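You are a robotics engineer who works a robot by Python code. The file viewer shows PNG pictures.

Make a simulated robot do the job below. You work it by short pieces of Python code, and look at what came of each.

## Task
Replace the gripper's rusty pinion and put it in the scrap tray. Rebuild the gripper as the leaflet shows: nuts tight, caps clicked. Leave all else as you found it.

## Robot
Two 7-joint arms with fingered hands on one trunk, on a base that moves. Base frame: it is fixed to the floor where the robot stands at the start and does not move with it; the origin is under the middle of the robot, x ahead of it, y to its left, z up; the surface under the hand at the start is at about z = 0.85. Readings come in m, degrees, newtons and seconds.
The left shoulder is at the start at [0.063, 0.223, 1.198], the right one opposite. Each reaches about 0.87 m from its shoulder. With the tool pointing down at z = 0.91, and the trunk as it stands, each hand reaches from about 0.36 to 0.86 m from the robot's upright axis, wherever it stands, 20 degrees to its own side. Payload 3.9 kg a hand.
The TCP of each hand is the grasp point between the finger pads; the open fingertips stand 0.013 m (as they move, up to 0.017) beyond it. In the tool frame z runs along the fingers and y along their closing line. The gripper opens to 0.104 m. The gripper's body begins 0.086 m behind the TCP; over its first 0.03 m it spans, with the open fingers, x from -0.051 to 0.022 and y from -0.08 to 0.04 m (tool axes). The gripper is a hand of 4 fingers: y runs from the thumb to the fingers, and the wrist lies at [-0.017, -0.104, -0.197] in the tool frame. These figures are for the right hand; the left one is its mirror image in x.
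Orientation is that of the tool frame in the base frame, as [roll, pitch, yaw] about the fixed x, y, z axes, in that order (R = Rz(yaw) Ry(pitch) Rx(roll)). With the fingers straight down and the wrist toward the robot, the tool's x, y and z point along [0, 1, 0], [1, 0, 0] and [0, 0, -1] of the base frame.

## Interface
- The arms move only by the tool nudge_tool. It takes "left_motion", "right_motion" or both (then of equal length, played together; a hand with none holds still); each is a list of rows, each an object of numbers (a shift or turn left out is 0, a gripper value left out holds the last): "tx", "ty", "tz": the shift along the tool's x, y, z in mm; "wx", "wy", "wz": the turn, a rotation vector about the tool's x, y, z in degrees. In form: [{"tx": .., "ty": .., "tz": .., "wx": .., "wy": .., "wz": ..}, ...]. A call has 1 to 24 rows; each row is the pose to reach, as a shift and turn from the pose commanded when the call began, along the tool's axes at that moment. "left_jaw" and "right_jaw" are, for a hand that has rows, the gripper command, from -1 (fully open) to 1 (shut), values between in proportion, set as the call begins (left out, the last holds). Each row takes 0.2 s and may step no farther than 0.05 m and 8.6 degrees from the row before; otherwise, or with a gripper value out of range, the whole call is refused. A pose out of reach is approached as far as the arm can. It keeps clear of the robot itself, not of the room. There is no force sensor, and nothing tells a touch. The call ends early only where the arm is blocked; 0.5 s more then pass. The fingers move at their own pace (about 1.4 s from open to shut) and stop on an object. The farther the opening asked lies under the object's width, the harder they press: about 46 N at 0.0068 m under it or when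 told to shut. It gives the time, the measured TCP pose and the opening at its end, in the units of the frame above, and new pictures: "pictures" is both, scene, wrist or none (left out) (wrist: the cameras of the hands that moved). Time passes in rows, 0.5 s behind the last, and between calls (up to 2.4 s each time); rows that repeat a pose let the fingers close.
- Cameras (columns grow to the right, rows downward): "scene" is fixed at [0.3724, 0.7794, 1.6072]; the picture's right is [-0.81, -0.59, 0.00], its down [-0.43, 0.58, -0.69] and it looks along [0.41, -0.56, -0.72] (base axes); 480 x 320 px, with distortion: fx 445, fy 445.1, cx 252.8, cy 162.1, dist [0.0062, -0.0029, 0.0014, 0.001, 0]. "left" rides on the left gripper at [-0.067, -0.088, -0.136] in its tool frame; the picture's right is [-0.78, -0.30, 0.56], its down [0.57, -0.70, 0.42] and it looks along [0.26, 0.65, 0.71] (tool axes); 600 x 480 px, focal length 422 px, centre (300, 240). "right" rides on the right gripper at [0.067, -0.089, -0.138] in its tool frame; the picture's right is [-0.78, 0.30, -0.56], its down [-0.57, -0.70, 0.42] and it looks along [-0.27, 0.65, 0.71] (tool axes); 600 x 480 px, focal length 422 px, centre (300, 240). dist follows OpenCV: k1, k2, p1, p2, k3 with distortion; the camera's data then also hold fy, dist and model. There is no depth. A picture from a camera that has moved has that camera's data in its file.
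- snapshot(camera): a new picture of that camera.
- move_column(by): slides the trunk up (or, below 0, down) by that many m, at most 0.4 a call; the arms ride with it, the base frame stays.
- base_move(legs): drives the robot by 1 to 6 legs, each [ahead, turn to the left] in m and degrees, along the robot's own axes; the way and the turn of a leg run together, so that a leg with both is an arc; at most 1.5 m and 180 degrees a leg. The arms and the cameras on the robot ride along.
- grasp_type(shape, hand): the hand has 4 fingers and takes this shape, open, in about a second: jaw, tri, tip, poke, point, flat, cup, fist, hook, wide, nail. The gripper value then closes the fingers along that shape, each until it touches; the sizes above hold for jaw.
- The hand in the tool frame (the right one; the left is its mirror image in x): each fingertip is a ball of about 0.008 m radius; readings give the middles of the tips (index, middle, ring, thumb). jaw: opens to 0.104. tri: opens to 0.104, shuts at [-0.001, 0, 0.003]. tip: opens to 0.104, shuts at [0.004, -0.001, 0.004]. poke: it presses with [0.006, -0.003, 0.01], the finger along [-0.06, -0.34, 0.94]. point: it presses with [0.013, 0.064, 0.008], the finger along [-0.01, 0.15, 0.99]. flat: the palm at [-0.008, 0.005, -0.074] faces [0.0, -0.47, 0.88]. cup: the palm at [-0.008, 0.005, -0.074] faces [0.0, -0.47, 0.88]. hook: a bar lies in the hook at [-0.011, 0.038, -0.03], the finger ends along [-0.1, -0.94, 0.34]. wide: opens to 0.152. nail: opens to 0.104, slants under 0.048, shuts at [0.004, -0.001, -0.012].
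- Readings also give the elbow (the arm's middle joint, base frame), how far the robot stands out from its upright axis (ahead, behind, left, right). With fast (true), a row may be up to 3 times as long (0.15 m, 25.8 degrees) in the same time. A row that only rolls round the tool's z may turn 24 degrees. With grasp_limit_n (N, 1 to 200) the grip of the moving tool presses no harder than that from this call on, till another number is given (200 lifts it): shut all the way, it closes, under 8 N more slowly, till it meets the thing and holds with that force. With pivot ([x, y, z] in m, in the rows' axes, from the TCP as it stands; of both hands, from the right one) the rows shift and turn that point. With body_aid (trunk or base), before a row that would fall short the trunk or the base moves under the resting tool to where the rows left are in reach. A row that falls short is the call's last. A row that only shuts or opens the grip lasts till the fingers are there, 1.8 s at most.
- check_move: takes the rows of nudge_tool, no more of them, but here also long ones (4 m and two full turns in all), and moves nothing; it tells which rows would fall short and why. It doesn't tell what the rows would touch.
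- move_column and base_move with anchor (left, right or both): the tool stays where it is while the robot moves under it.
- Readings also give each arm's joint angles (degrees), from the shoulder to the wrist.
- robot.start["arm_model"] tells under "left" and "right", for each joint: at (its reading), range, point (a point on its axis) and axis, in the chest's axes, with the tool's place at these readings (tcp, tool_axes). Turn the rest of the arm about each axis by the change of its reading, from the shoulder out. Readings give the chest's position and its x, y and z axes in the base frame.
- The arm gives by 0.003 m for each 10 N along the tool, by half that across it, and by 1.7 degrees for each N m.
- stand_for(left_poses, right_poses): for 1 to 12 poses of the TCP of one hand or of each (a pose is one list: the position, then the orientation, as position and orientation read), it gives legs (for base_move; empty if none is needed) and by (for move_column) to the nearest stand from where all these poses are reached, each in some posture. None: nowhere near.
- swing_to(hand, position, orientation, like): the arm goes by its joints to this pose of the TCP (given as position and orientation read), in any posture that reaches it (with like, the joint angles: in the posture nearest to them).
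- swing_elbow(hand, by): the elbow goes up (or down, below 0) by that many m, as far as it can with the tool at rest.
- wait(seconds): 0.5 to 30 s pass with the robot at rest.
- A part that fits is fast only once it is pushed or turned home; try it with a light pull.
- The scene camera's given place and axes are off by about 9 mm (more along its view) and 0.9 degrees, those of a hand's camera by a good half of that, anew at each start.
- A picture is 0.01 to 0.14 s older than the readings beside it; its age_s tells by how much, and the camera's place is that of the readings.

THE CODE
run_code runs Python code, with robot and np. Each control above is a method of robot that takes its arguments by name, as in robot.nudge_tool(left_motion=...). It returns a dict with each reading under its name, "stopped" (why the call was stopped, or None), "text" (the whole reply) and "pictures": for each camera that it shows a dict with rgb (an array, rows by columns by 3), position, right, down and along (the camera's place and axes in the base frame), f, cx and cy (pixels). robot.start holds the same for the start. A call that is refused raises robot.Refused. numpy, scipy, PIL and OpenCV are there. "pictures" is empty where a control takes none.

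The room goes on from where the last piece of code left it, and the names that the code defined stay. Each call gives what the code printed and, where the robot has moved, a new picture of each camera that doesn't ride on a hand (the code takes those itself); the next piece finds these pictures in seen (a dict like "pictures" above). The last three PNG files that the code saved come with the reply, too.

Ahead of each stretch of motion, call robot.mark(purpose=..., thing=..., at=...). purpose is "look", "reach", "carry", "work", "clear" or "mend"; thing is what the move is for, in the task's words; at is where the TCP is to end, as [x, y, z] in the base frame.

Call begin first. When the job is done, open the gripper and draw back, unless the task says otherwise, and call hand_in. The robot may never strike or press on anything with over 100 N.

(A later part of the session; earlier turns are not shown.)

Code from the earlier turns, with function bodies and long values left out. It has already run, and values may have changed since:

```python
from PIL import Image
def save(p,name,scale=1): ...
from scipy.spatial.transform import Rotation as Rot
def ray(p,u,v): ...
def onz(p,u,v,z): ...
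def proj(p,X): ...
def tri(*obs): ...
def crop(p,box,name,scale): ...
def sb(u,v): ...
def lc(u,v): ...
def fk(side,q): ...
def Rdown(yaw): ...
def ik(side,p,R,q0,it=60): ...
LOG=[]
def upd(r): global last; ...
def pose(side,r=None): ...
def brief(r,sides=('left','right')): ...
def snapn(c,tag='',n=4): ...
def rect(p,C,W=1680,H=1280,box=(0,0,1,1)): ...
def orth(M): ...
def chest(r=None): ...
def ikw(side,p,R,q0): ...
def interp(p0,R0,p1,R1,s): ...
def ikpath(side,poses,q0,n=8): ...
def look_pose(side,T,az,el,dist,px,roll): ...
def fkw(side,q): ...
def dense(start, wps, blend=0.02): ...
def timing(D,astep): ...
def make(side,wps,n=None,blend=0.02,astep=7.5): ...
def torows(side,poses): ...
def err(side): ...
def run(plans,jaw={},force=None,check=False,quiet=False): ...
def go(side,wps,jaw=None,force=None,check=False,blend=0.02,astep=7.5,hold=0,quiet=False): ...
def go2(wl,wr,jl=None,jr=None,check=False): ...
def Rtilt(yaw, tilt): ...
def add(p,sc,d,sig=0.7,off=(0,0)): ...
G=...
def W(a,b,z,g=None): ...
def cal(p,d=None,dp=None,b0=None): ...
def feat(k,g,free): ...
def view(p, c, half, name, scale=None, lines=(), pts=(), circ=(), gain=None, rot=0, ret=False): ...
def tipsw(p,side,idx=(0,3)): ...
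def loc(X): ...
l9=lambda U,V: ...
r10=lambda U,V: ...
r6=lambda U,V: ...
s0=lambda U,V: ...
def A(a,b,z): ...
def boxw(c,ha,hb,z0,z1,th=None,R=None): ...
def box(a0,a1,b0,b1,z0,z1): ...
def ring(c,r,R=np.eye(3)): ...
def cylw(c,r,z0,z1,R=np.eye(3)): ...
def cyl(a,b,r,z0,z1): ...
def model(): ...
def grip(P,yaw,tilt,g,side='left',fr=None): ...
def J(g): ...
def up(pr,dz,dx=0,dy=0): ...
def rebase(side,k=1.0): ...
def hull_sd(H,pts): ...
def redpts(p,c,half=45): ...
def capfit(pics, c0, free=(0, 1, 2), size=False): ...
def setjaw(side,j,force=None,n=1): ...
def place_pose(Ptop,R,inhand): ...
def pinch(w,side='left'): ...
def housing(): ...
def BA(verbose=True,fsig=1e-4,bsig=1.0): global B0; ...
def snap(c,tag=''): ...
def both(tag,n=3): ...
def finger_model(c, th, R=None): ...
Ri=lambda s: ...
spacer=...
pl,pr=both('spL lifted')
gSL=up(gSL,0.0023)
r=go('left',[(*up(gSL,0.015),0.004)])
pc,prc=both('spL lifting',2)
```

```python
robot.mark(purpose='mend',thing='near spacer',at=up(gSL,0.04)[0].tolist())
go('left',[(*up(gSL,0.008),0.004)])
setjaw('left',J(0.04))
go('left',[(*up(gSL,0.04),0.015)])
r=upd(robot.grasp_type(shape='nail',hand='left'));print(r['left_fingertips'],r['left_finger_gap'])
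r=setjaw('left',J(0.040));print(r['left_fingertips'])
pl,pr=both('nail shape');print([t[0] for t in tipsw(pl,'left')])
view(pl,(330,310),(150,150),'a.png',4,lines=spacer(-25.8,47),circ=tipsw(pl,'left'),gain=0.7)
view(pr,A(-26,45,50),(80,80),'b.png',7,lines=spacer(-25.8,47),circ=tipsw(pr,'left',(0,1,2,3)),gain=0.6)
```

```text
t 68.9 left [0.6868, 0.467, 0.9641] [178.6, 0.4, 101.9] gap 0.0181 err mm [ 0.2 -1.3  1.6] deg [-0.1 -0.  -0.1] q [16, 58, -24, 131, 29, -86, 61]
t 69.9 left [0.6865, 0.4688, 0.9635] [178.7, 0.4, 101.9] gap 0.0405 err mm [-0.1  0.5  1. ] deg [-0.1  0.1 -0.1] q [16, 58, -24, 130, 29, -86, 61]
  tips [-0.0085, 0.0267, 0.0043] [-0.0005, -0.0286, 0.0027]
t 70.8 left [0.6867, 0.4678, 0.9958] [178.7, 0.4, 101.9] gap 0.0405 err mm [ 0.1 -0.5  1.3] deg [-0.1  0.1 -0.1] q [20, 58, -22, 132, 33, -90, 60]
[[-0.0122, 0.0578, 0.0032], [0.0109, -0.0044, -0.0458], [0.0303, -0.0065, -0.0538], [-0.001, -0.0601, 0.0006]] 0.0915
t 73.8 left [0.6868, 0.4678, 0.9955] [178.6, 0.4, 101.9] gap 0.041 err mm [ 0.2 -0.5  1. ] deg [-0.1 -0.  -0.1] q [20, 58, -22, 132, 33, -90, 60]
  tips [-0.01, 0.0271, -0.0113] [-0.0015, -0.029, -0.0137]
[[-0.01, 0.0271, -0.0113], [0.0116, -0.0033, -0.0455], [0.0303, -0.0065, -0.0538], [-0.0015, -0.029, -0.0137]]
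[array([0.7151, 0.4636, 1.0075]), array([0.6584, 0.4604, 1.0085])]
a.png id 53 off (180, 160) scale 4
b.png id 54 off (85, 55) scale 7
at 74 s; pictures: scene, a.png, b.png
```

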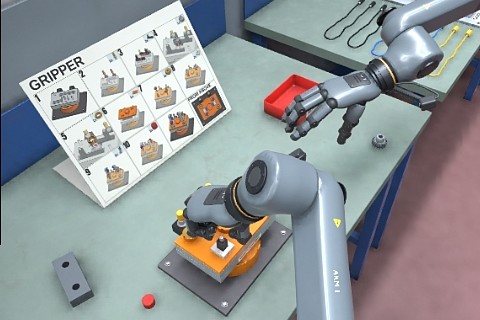

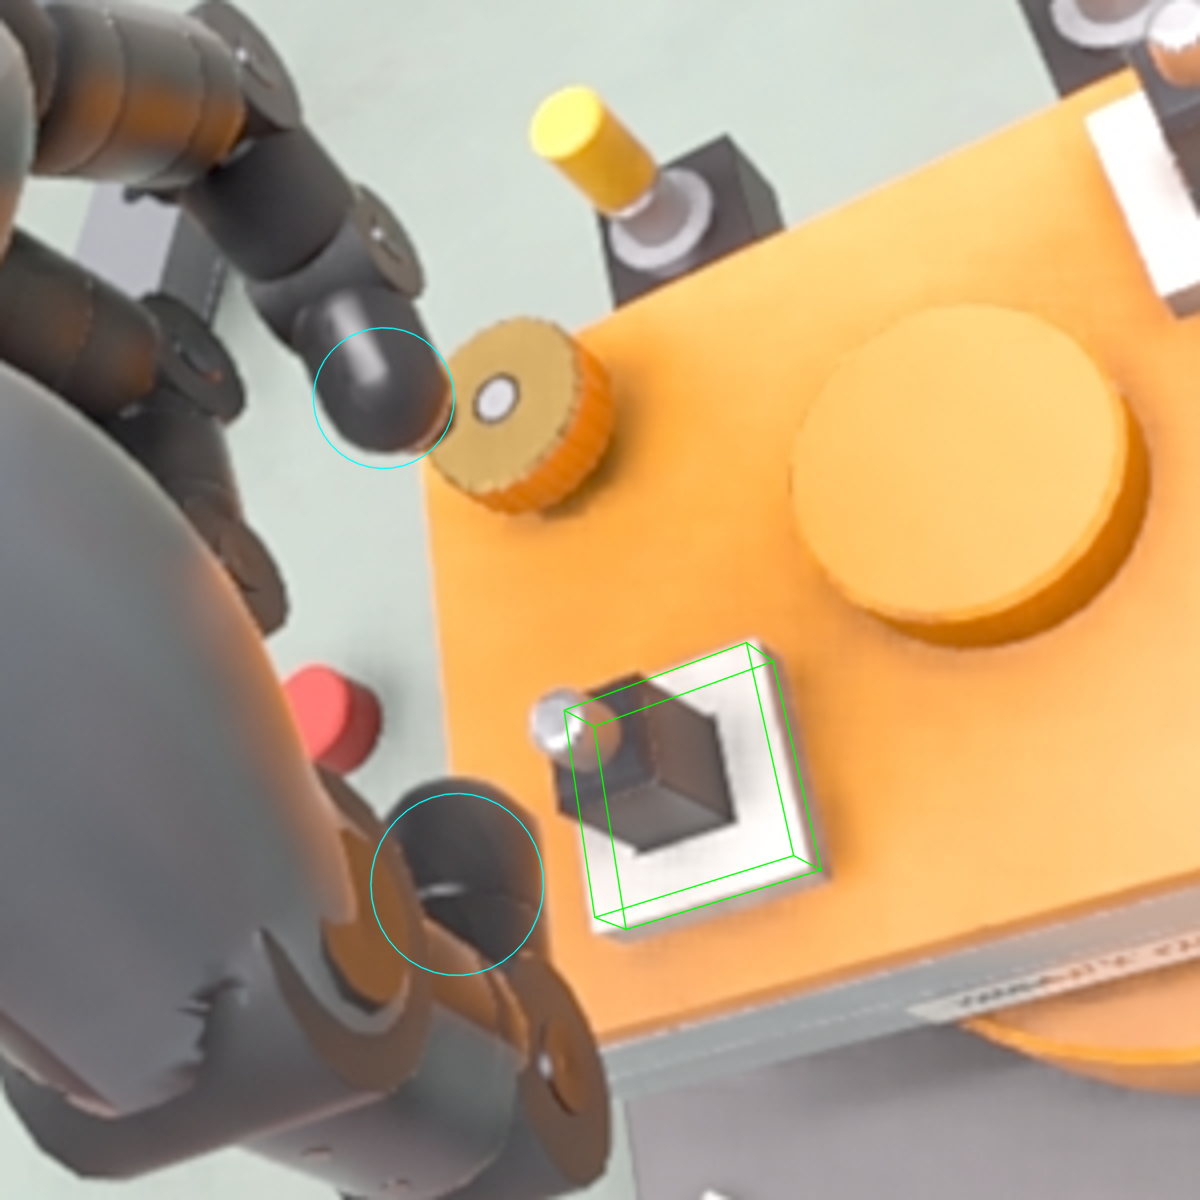

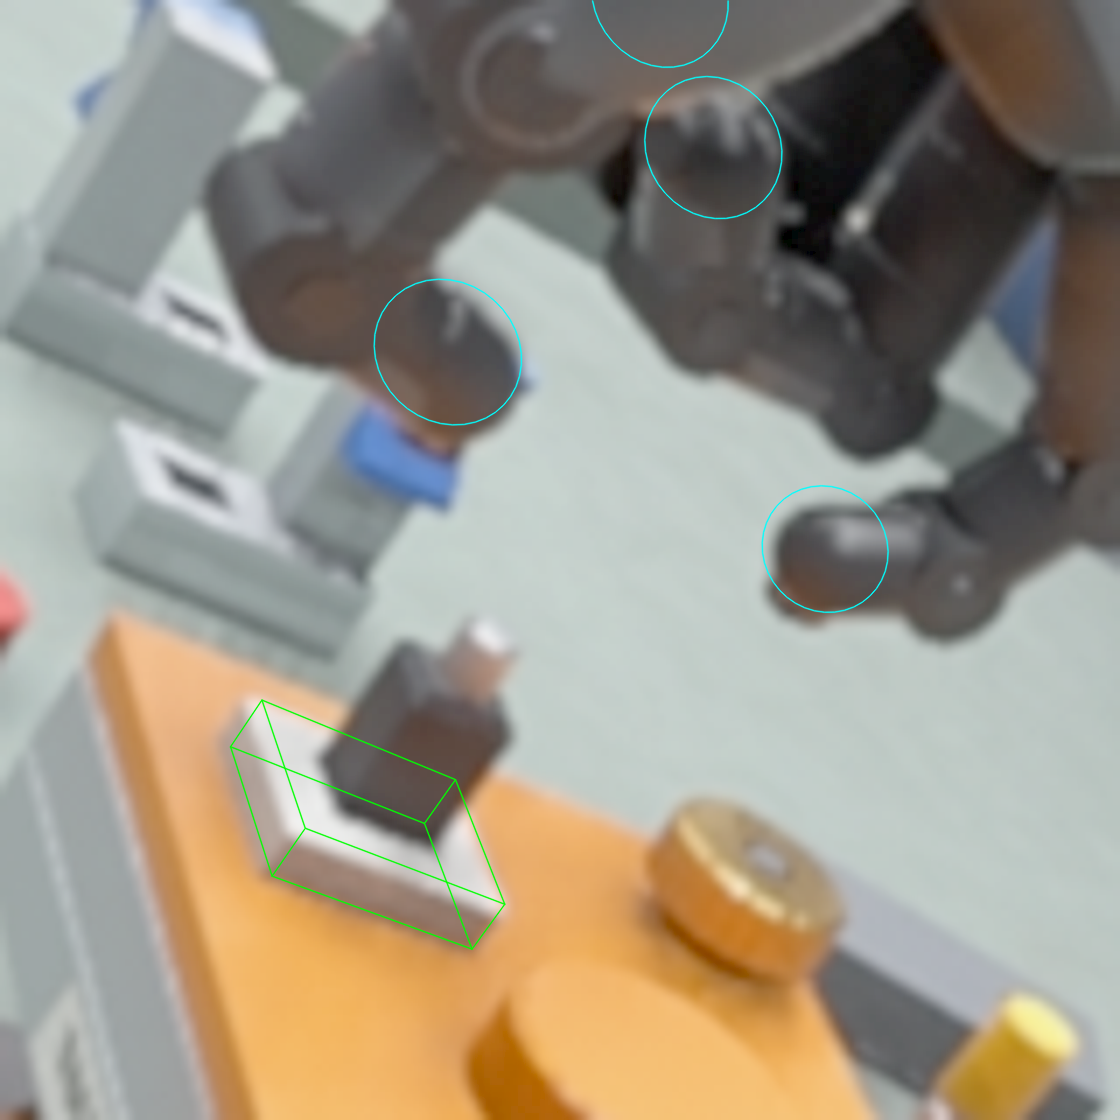

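```python
def tool_plane(p,u,v,side,xt):
    o,d=ray(cal(p),u,v);x,R=p['poses'][side];o=R.T@(o-x);d=R.T@d
    return o+d*(xt-o[0])/d[0]
f=lambda U,V,xt:(tool_plane(LOG[54],85+U/7,55+V/7,'left',xt)*1000).round(1)
print('idx ball',f(825,555,-0.010),'idx nail',f(785,612,-0.010),'idx DIP axis',f(962,585,-0.020),'DIP bottom',f(935,642,-0.018),'PIP',f(1110,470,-0.022))
print('th ball',f(455,355,-0.0015),'th nail',f(445,445,-0.0015),f(480,435,-0.0015),'th IP axis',f(320,305,-0.012),'bottom',f(290,362,-0.01))
print('mid PIP',f(870,400,0.002),'bottom',f(850,458,0.003),'mid DIP',f(715,325,0.002),'bottom',f(690,370,0.003))
view(LOG[54],(180,120),(65,45),'a.png',10,gain=0.45)
view(LOG[53],(285,320),(70,110),'b.png',6,gain=0.45)
```

```text
idx ball [-10.   27.6 -10.6] idx nail [-10.   27.6  -1. ] idx DIP axis [-20.   40.5 -17.8] DIP bottom [-18.   44.8  -7.9] PIP [-22.   48.  -41.3]
th ball [ -1.5 -28.1 -13.7] th nail [ -1.5 -22.8  -2.7] [ -1.5 -19.5  -5.5] th IP axis [-12.  -53.  -17.6] bottom [-10.  -51.2  -9.4]
mid PIP [  2.   30.2 -28.1] bottom [  3.   34.  -19.2] mid DIP [  2.    3.  -28.7] bottom [  3.    4.5 -21.7]
a.png id 54 off (115, 75) scale 10
b.png id 53 off (215, 210) scale 6
at 74 s; pictures: a.png, b.png
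```

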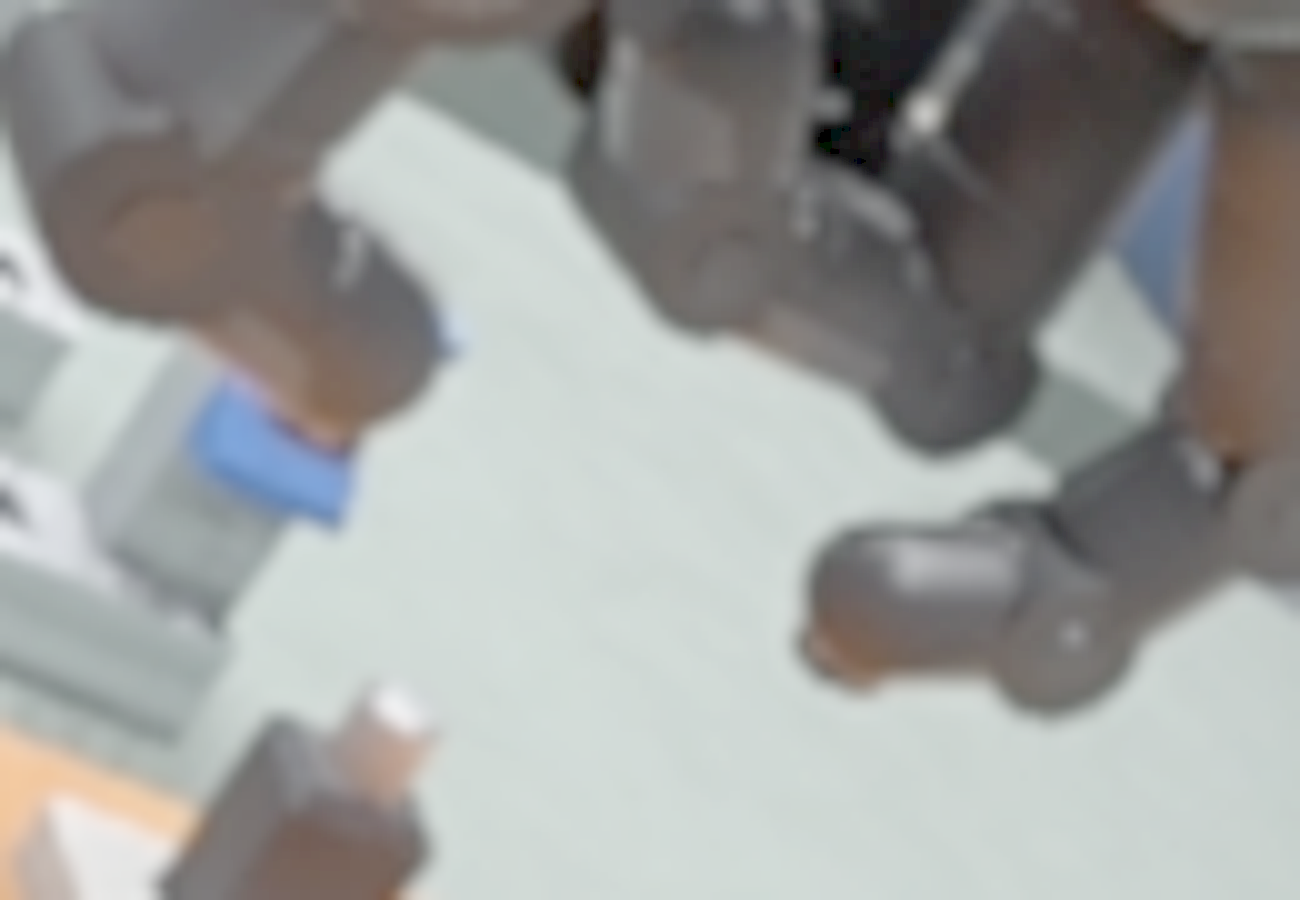

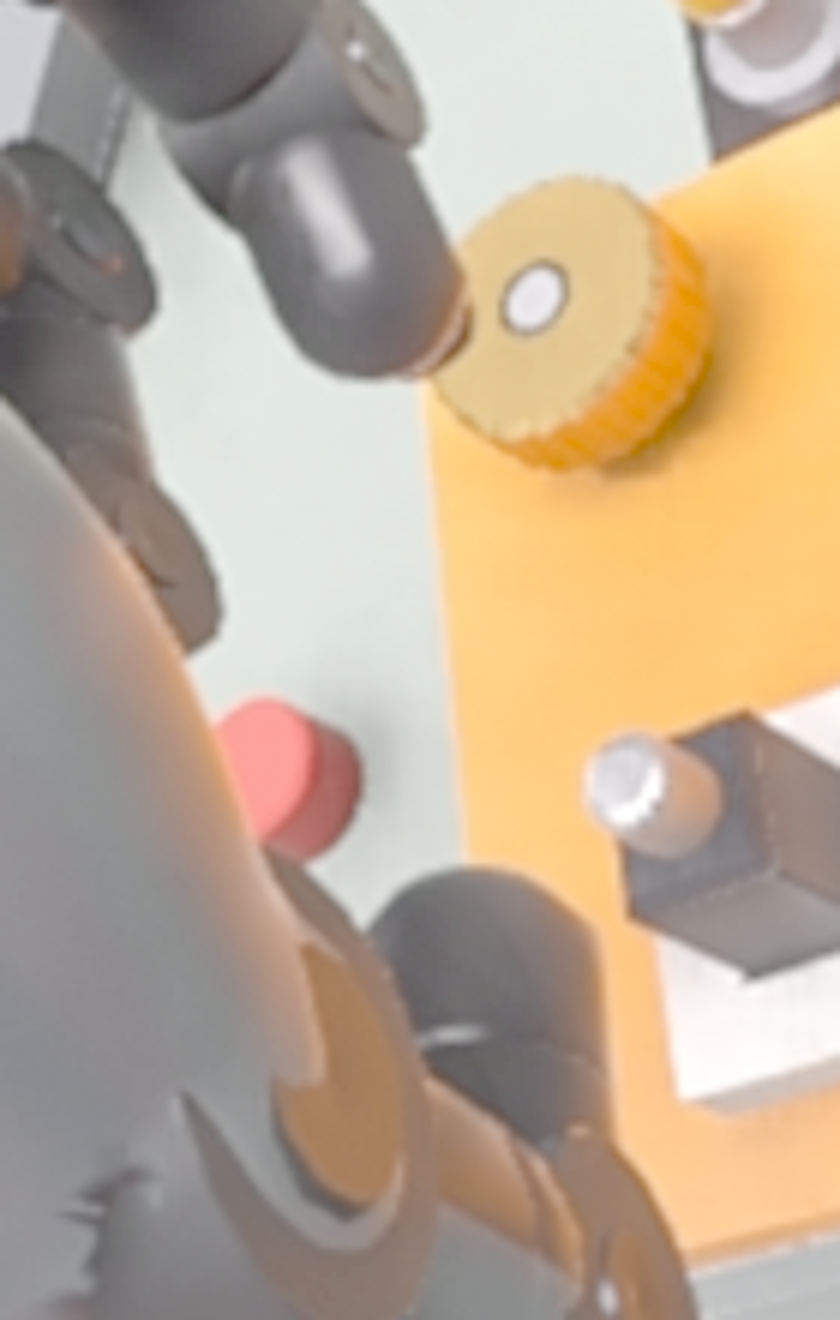

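```python
def nailfr(w,side='left'):
    sx=-1 if side=='left' else 1;g=w-0.003
    I=np.array([sx*0.0092,0.0065+0.5*g,-0.0015]);Tm=np.array([sx*0.0008,-0.0085-0.5*g,-0.0015])
    y=(I-Tm)/np.linalg.norm(I-Tm);x=np.cross(y,[0,0,1.])
    return (I+Tm)/2,np.c_[x,y,np.cross(x,y)]
gSL=grip(A(-27.3,47.8,1.2),90+G['th']-14,-6,0,fr=nailfr(0.030));print(gSL[0],Rot.from_matrix(gSL[1]).as_euler('xyz',degrees=True))
robot.mark(purpose='reach',thing='near spacer',at=gSL[0].tolist())
r=go('left',[(*up(gSL,0.036),0.012,0.004),(*up(gSL,0.01),0.012,0.003),(*gSL,0.005)],jaw=J(0.037));print(r['left_fingertips'])
pl,pr=both('spL nail open');print([loc(t[0]) for t in tipsw(pl,'left')])
def spacer(a,b,z=0,th=None): return boxw(A(a,b,0),15,15,z,z+8,th)
view(pl,(300,300),(130,130),'a.png',4,lines=spacer(-26.2,46.8),circ=tipsw(pl,'left'),gain=0.7)
view(pr,A(-20,45,20),(70,70),'b.png',8,lines=spacer(-26.2,46.8),circ=tipsw(pr,'left'),gain=0.55)
```

```text
[0.6854 0.47   0.9399] [-178.8192    5.8831   86.7508]
t 75.7 left [0.6859, 0.4705, 0.9404] [-178.7, 6.0, 87.1] gap 0.0377 err mm [0.5 0.5 0.5] deg [-0.1  0.1  0.3] q [10, 58, -17, 127, 42, -74, 43]
[[-0.0099, 0.0268, -0.012], [0.0116, -0.0033, -0.0455], [0.0303, -0.0065, -0.0538], [-0.0003, -0.0271, -0.0128]]
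[array([ 1.1, 43.4, 12.1]), array([-52.4,  55.2,  13.1])]
a.png id 55 off (170, 170) scale 4
b.png id 56 off (83, 93) scale 8
at 76 s; pictures: scene, a.png, b.png
```

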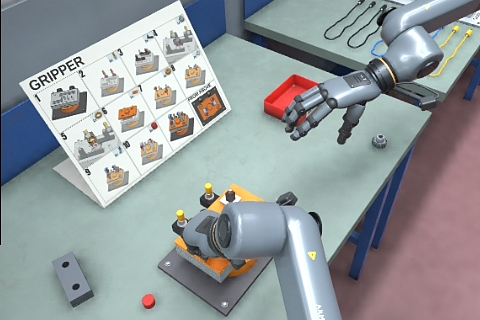

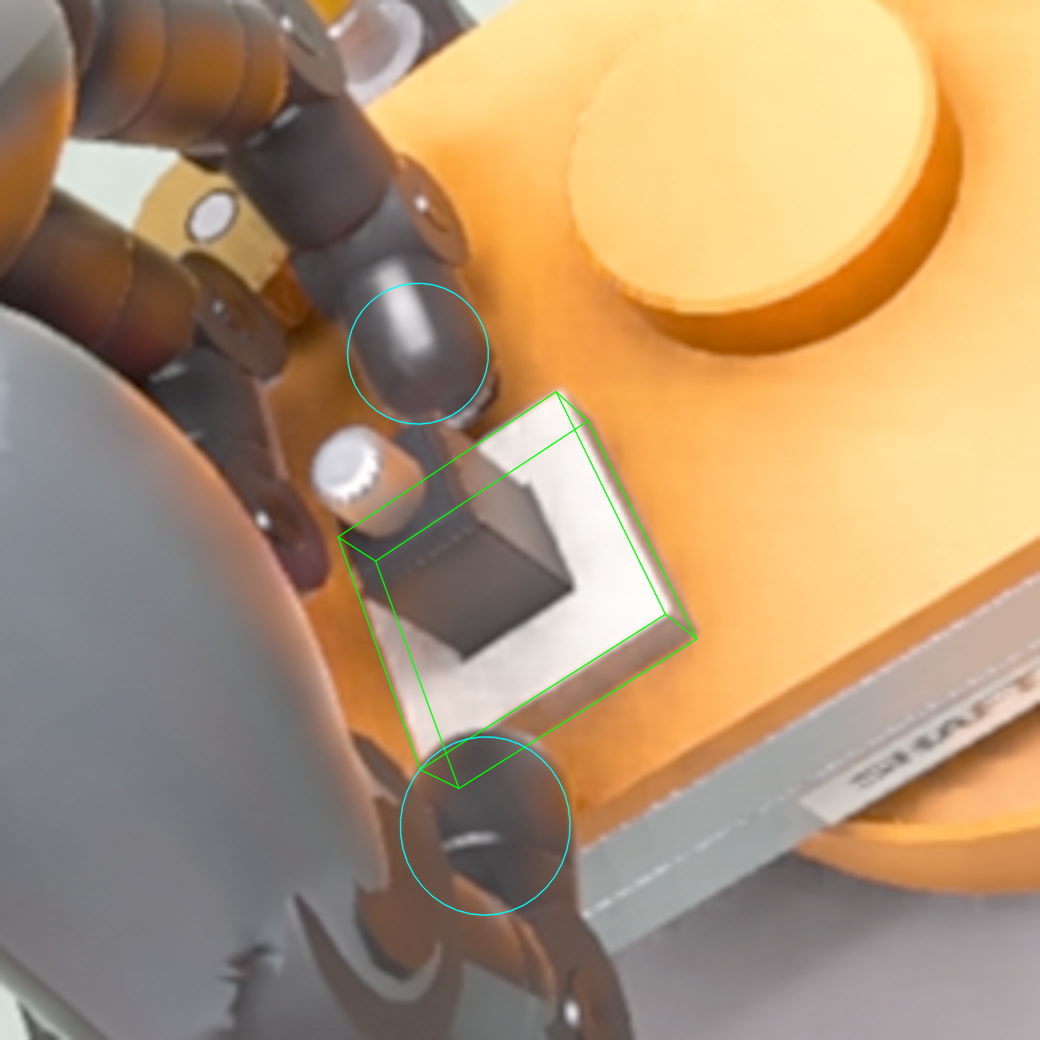

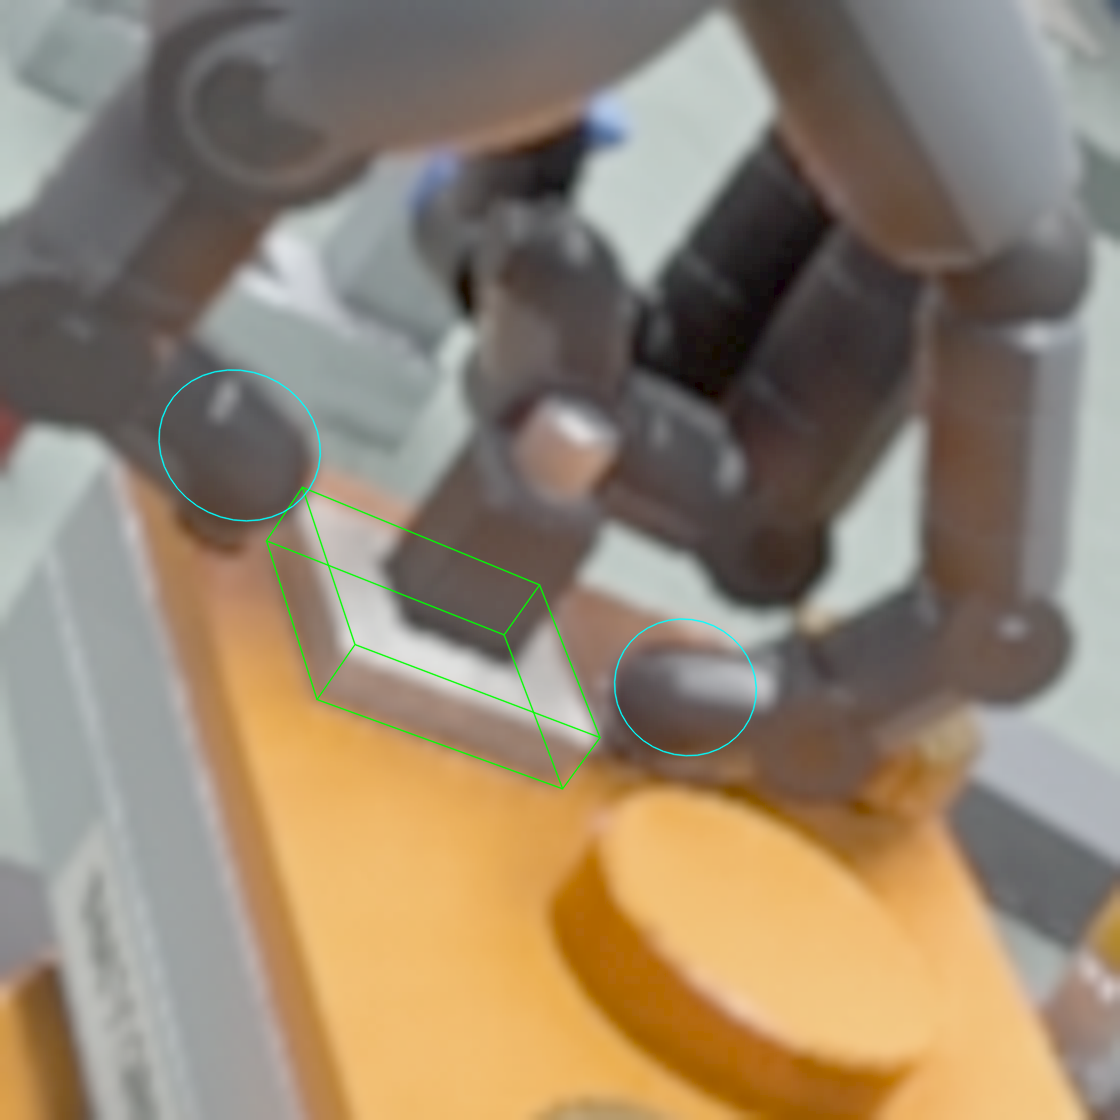

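```python
gSL=up(gSL,-0.0015,0,-0.0018)
robot.mark(purpose='work',thing='near spacer',at=up(gSL,0.016)[0].tolist())
r=go('left',[(*gSL,0.003)])
r=setjaw('left',1,6)
pc,prc=both('spL nail closed',2);print([loc(t[0]) for t in tipsw(pc,'left')])
r=go('left',[(*up(gSL,0.016),0.006)]);print(r['left_fingertips'])
pl,pr=both('spL nail lifting',2);print([loc(t[0]) for t in tipsw(pl,'left')])
Image.fromarray(np.hstack([view(pc,(300,310),(75,90),'',5,lines=spacer(-26.2,46.8),gain=0.8,ret=True),view(pl,(300,310),(75,90),'',5,lines=spacer(-26.2,46.8,16),gain=0.8,ret=True)])).save('a.png')
Image.fromarray(np.hstack([view(prc,A(-26,45,15),(50,50),'',8,lines=spacer(-26.2,46.8),gain=0.6,ret=True),view(pr,A(-26,45,25),(50,50),'',8,lines=spacer(-26.2,46.8,16),gain=0.6,ret=True)])).save('b.png')
```

```text
t 76.1 left [0.6855, 0.4685, 0.9389] [-178.7, 6.0, 87.1] gap 0.0377 err mm [0.1 0.3 0.5] deg [-0.1  0.1  0.3] q [10, 58, -17, 127, 42, -74, 43]
t 77.4 left [0.6855, 0.4685, 0.9393] [-178.7, 6.0, 87.1] gap 0.0261 err mm [0.1 0.3 0.9] deg [-0.1  0.1  0.3] q [10, 58, -17, 127, 42, -74, 43]
  tips [-0.0087, 0.0187, -0.012] [0.0003, -0.0225, -0.0126]
[array([-7.4, 42.9, 11. ]), array([-48.1,  53.6,  11.6])]
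t 78.5 left [0.6853, 0.4669, 0.9557] [-178.8, 5.9, 87.0] gap 0.0222 err mm [-0.1 -1.3  1.3] deg [-0.   0.   0.2] q [12, 58, -16, 128, 44, -76, 43]
[[-0.0087, 0.0138, -0.015], [0.0103, -0.0013, -0.0564], [0.03, -0.0043, -0.0642], [-0.0012, -0.0191, -0.0135]]
[array([-12.4,  41.7,  30.5]), array([-45. ,  50.5,  29. ])]
 id 57 off (225, 220) scale 5
 id 59 off (225, 220) scale 5
 id 58 off (94, 115) scale 8
 id 60 off (100, 107) scale 8
at 79 s; pictures: scene, a.png, b.png
```

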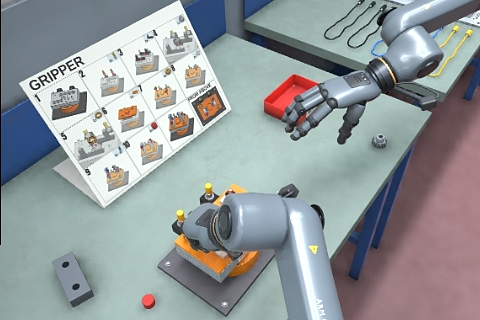

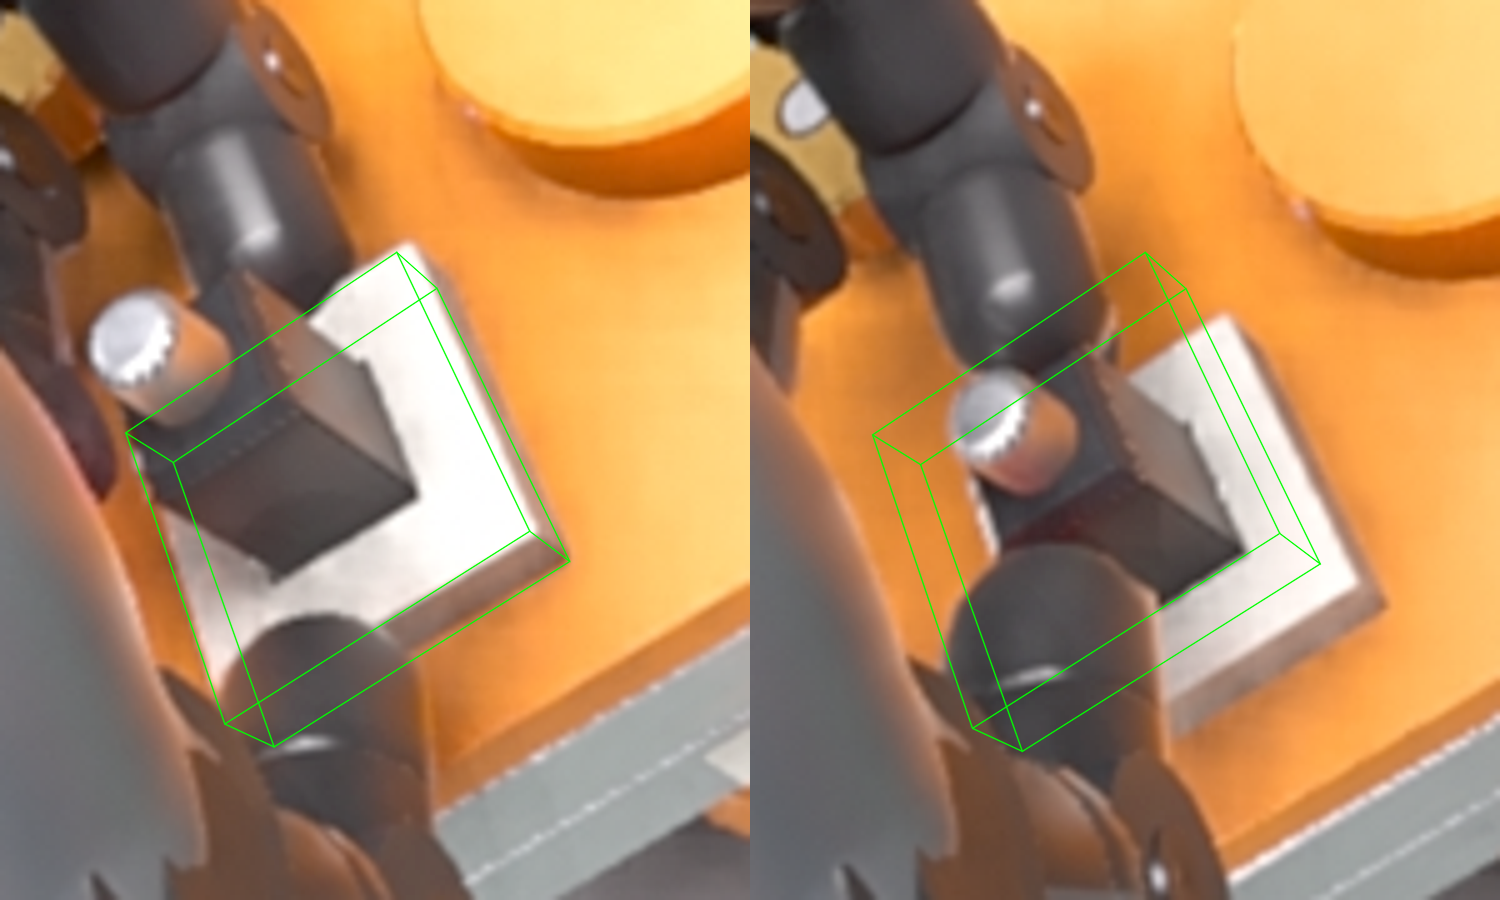

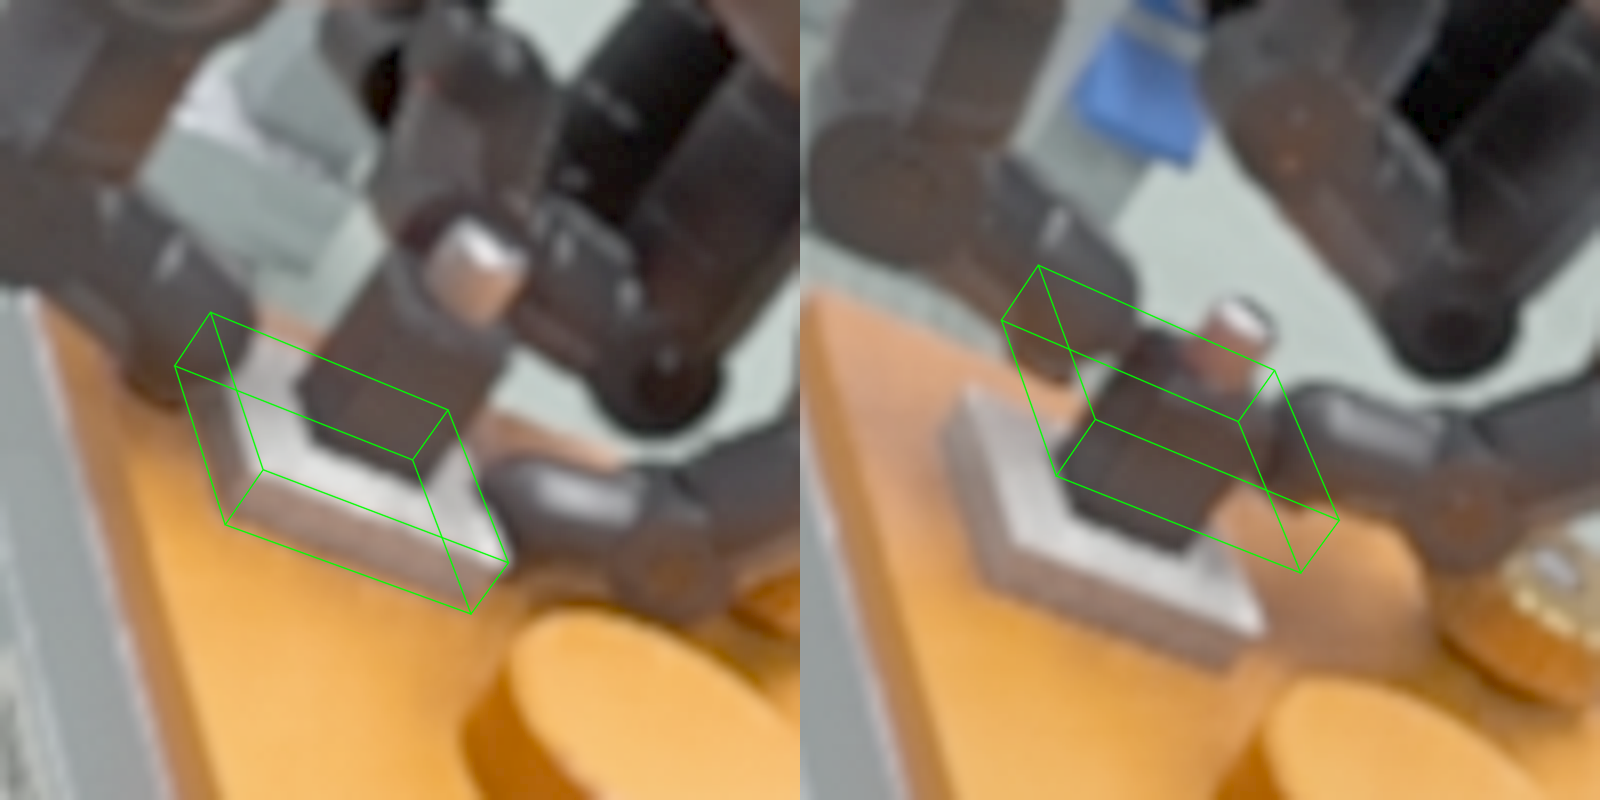

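```python
def nailfr2(skew=3,side='left'):
    sx=-1 if side=='left' else 1
    return np.array([sx*0.0044,-0.0005,-0.0025]),Rot.from_euler('z',-sx*skew,degrees=True).as_matrix()
rebase('left',0.5)
gSL=grip(A(-26.2,47.3,3.7),90+G['th'],-3,0,fr=nailfr2());print(gSL[0],Rot.from_matrix(gSL[1]).as_euler('xyz',degrees=True))
robot.mark(purpose='mend',thing='near spacer',at=gSL[0].tolist())
r=go('left',[(*up(gSL,0.012),0.002,0.001),(*gSL,0.005)],jaw=J(0.030),astep=4);print(r['left_fingertips'])
pl,pr=both('spL nail open2',2);print([loc(t[0]) for t in tipsw(pl,'left')])
view(pl,(300,310),(90,100),'a.png',5,lines=spacer(-26.2,46.8),circ=tipsw(pl,'left'),gain=0.7)
view(pr,A(-20,45,20),(60,60),'b.png',9,lines=spacer(-26.2,46.8),circ=tipsw(pr,'left'),gain=0.5)
```

```text
[0.6856 0.469  0.9417] [-179.8428    2.9959   92.3843]
t 80.0 left [0.6872, 0.469, 0.9416] [-179.7, 3.1, 92.6] gap 0.0311 err mm [ 1.6 -0.  -0.1] deg [-0.1  0.1  0.2] q [12, 57, -20, 129, 35, -78, 50]
[[-0.0092, 0.0218, -0.0117], [0.0106, -0.0024, -0.0459], [0.0299, -0.007, -0.0537], [0.0, -0.0238, -0.0131]]
[array([-2. , 44.3, 13. ]), array([-48.1,  51. ,  14.1])]
a.png id 61 off (210, 210) scale 5
b.png id 62 off (93, 103) scale 9
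at 80 s; pictures: scene, a.png, b.png
```

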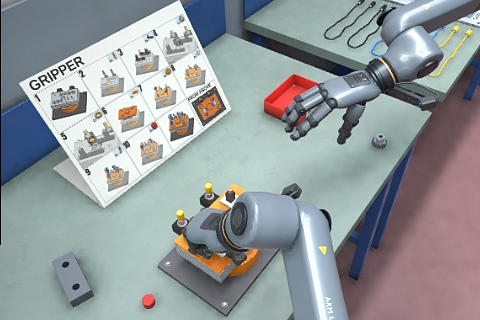

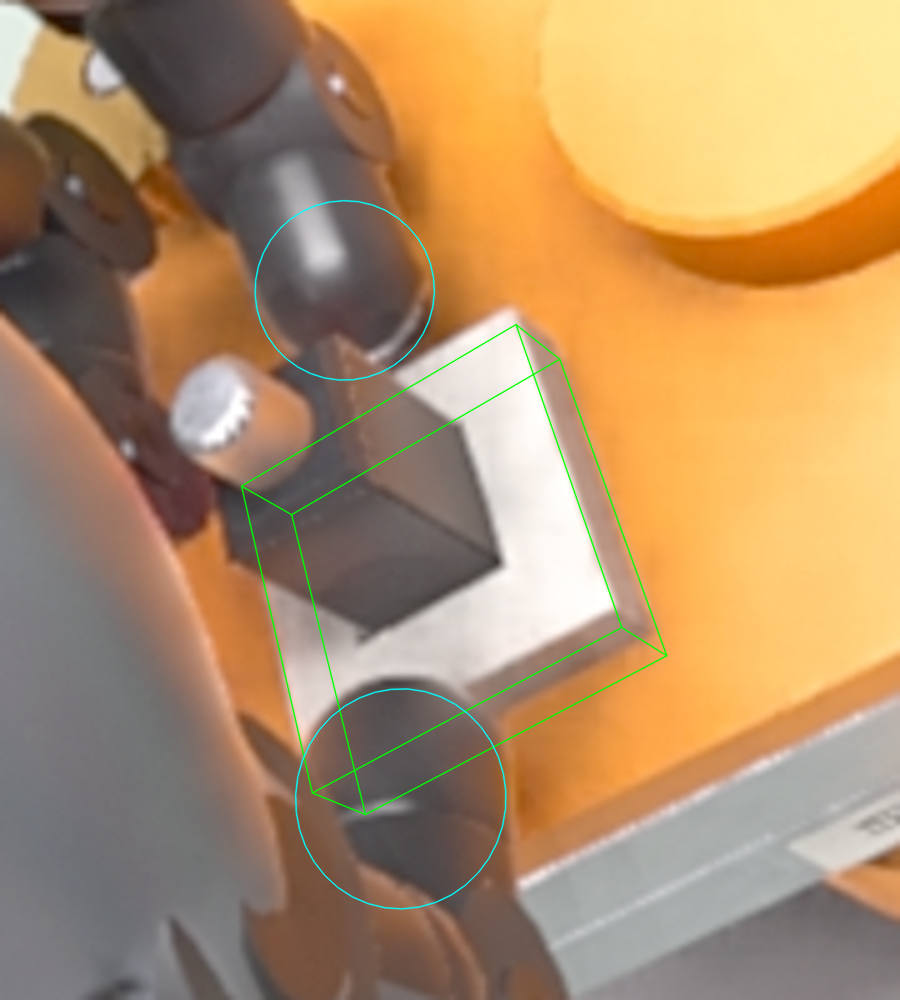

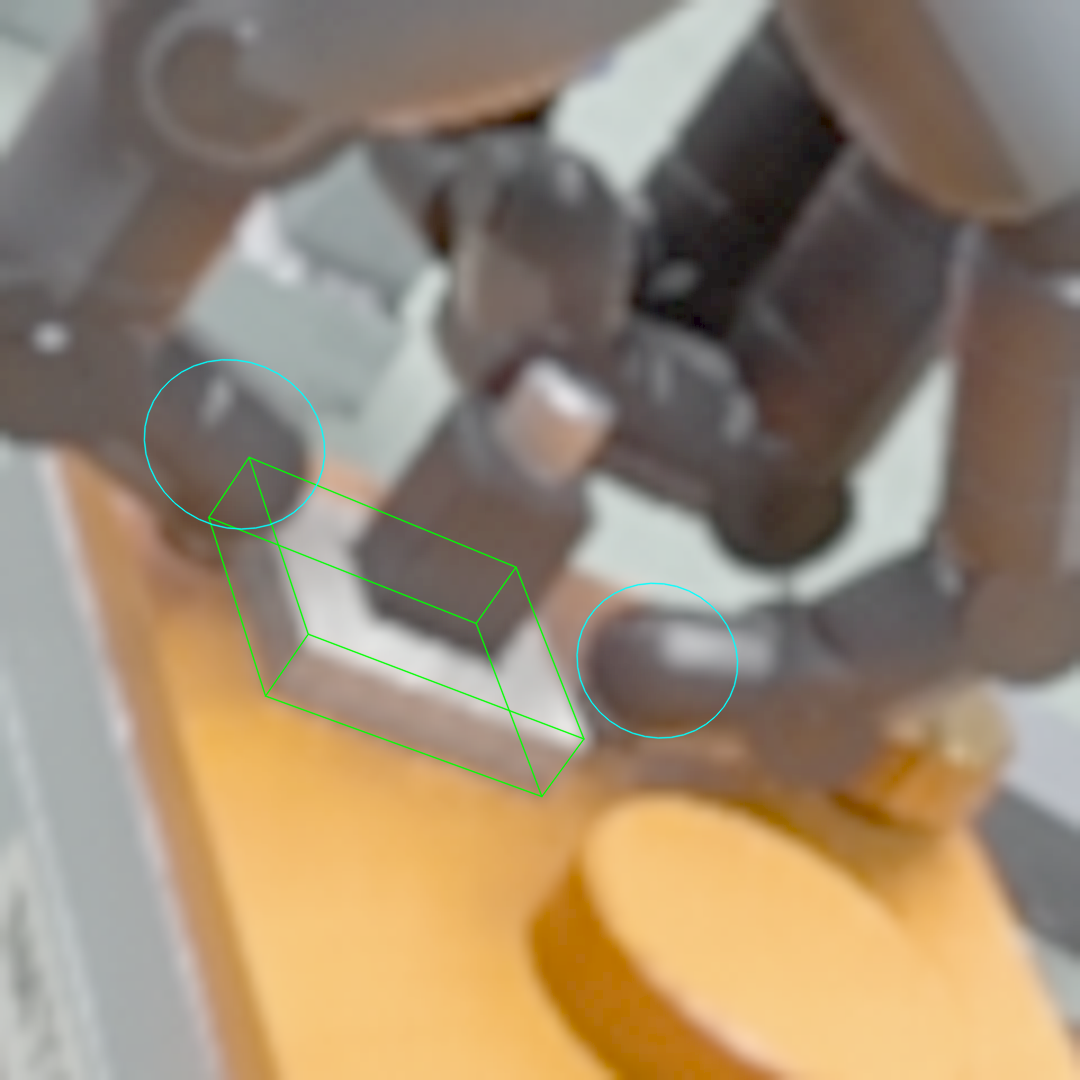

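```python
robot.mark(purpose='work',thing='near spacer',at=up(gSL,0.012)[0].tolist())
r=setjaw('left',1,10,n=3)
pc,prc=both('spL nail closed',2);print([loc(t[0]) for t in tipsw(pc,'left')])
r=go('left',[(*up(gSL,0.012),0.003)]);print(r['left_fingertips'])
pl,pr=both('spL nail lifting',2);print([loc(t[0]) for t in tipsw(pl,'left')])
Image.fromarray(np.hstack([view(pc,(300,310),(75,90),'',5,lines=spacer(-25.4,46.8),gain=0.8,ret=True),view(pl,(300,310),(75,90),'',5,lines=spacer(-25.4,46.8,12),gain=0.8,ret=True)])).save('a.png')
Image.fromarray(np.hstack([view(prc,A(-26,45,15),(50,50),'',8,lines=spacer(-25.4,46.8),gain=0.6,ret=True),view(pr,A(-26,45,25),(50,50),'',8,lines=spacer(-25.4,46.8,12),gain=0.6,ret=True)])).save('b.png')
```

```text
t 81.5 left [0.6842, 0.4701, 0.9422] [-179.8, 3.1, 92.6] gap 0.0242 err mm [-1.4  1.1  0.5] deg [-0.1  0.   0.2] q [12, 57, -20, 129, 35, -78, 50]
  tips [-0.0091, 0.0178, -0.0123] [-0.0003, -0.022, -0.013]
[array([-9.1, 45.2, 14.2]), array([-49.3,  51.8,  14.6])]
t 82.8 left [0.6854, 0.4703, 0.9525] [-179.7, 3.1, 92.6] gap 0.0226 err mm [-0.2  1.3 -1.2] deg [-0.1  0.1  0.2] q [12, 58, -19, 129, 36, -79, 50]
[[-0.0091, 0.0186, -0.0113], [0.0118, -0.0021, -0.0585], [0.0296, -0.0053, -0.0644], [-0.0003, -0.022, -0.013]]
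[array([-7. , 45.5, 23.5]), array([-48.1,  52. ,  24.9])]
 id 63 off (225, 220) scale 5
 id 65 off (225, 220) scale 5
 id 64 off (93, 115) scale 8
 id 66 off (97, 105) scale 8
at 83 s; pictures: scene, a.png, b.png
```

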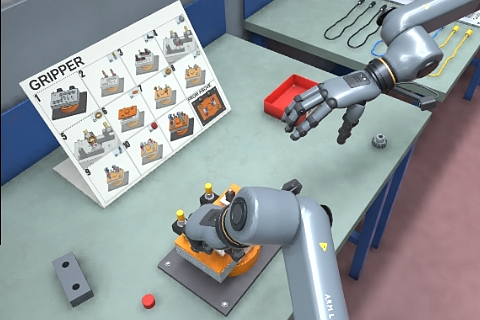

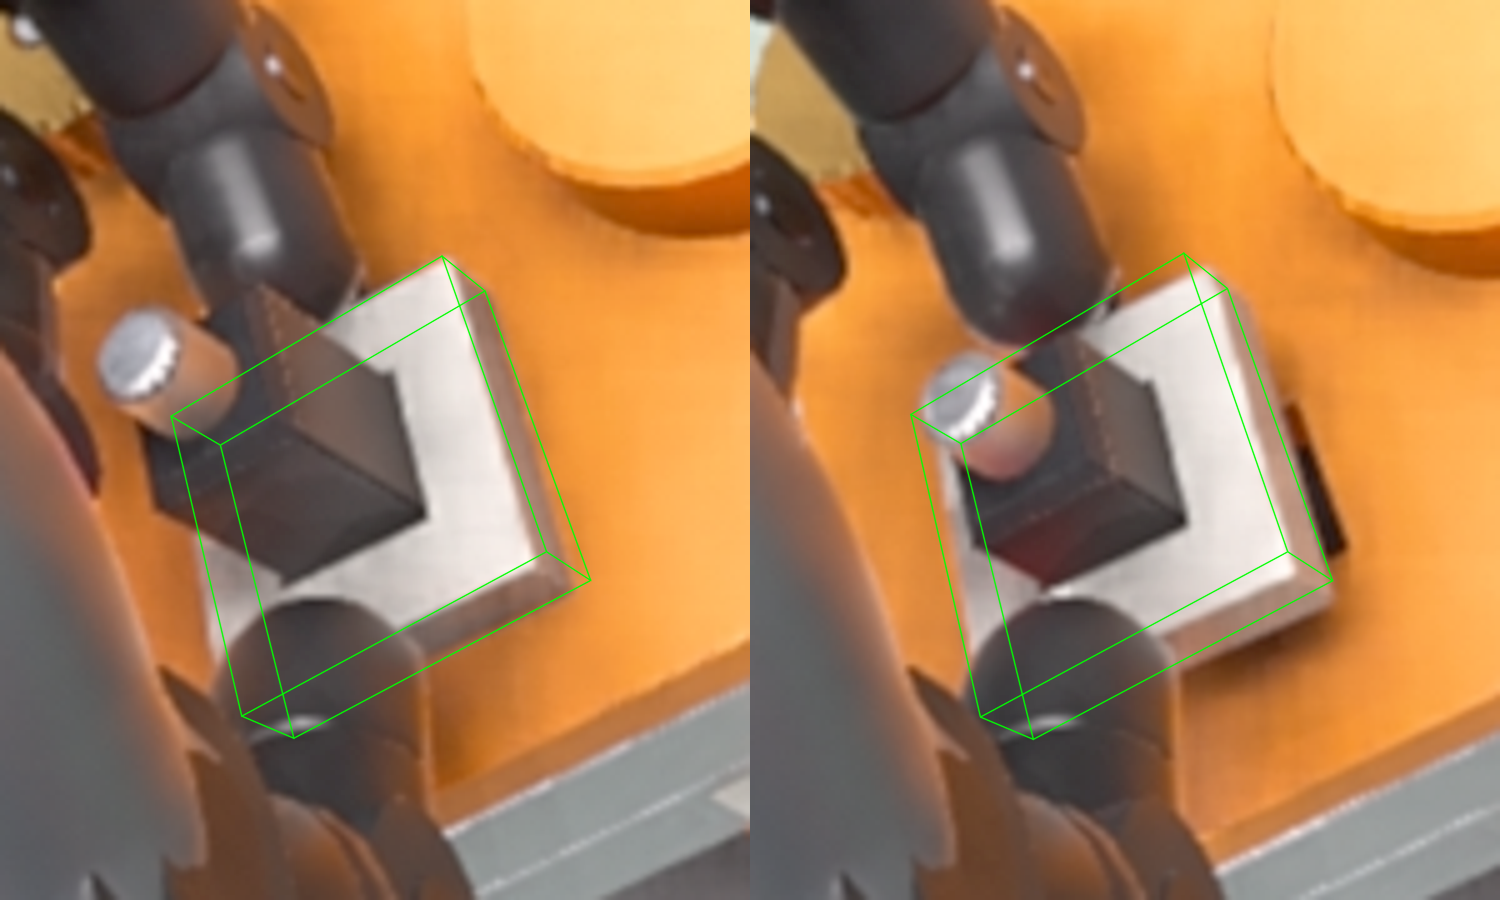

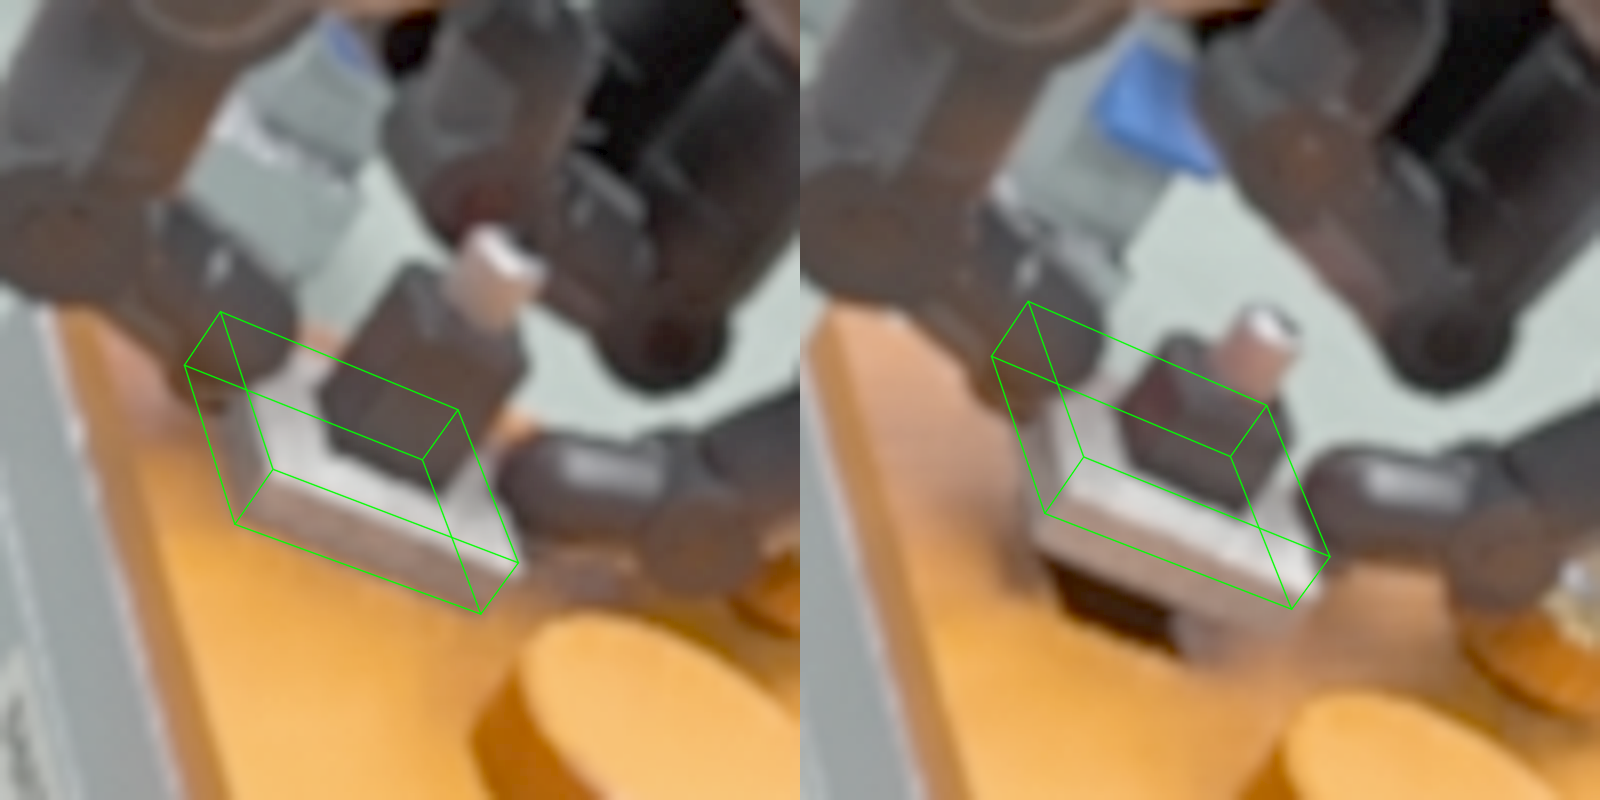

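```python
gSL2=grip(A(-26.2,46.8,3.7),90+G['th']+3,-3,0,fr=nailfr2())
robot.mark(purpose='work',thing='near spacer',at=up(gSL2,0.043)[0].tolist())
r=go('left',[(*up(gSL2,0.014),0.001,0.0005),(*up(gSL2,0.031),0.003,0.002),(*up(gSL2,0.043),0.006)],astep=2);print(r['left_fingertips'])
pl,pr=both('spL lifted',2);print([loc(t[0]) for t in tipsw(pl,'left')])
view(pl,(310,320),(90,90),'a.png',5,lines=spacer(-26.2,46.8,41),gain=0.8)
view(pr,A(-26,45,35),(55,55),'b.png',8,lines=spacer(-26.2,46.8,41),gain=0.6)
```

```text
t 85.5 left [0.6859, 0.4686, 0.9841] [-179.7, 3.0, 95.4] gap 0.0226 err mm [ 0.5  0.1 -0.6] deg [-0.   0.1  0. ] q [16, 59, -18, 131, 39, -84, 53]
[[-0.0091, 0.0186, -0.0113], [0.0118, -0.0021, -0.0585], [0.0296, -0.0053, -0.0644], [0.0006, -0.0206, -0.0132]]
[array([-6.2, 44.7, 55.1]), array([-46.2,  50.3,  56.7])]
a.png id 67 off (220, 230) scale 5
b.png id 68 off (99, 92) scale 8
at 85 s; pictures: scene, a.png, b.png
```

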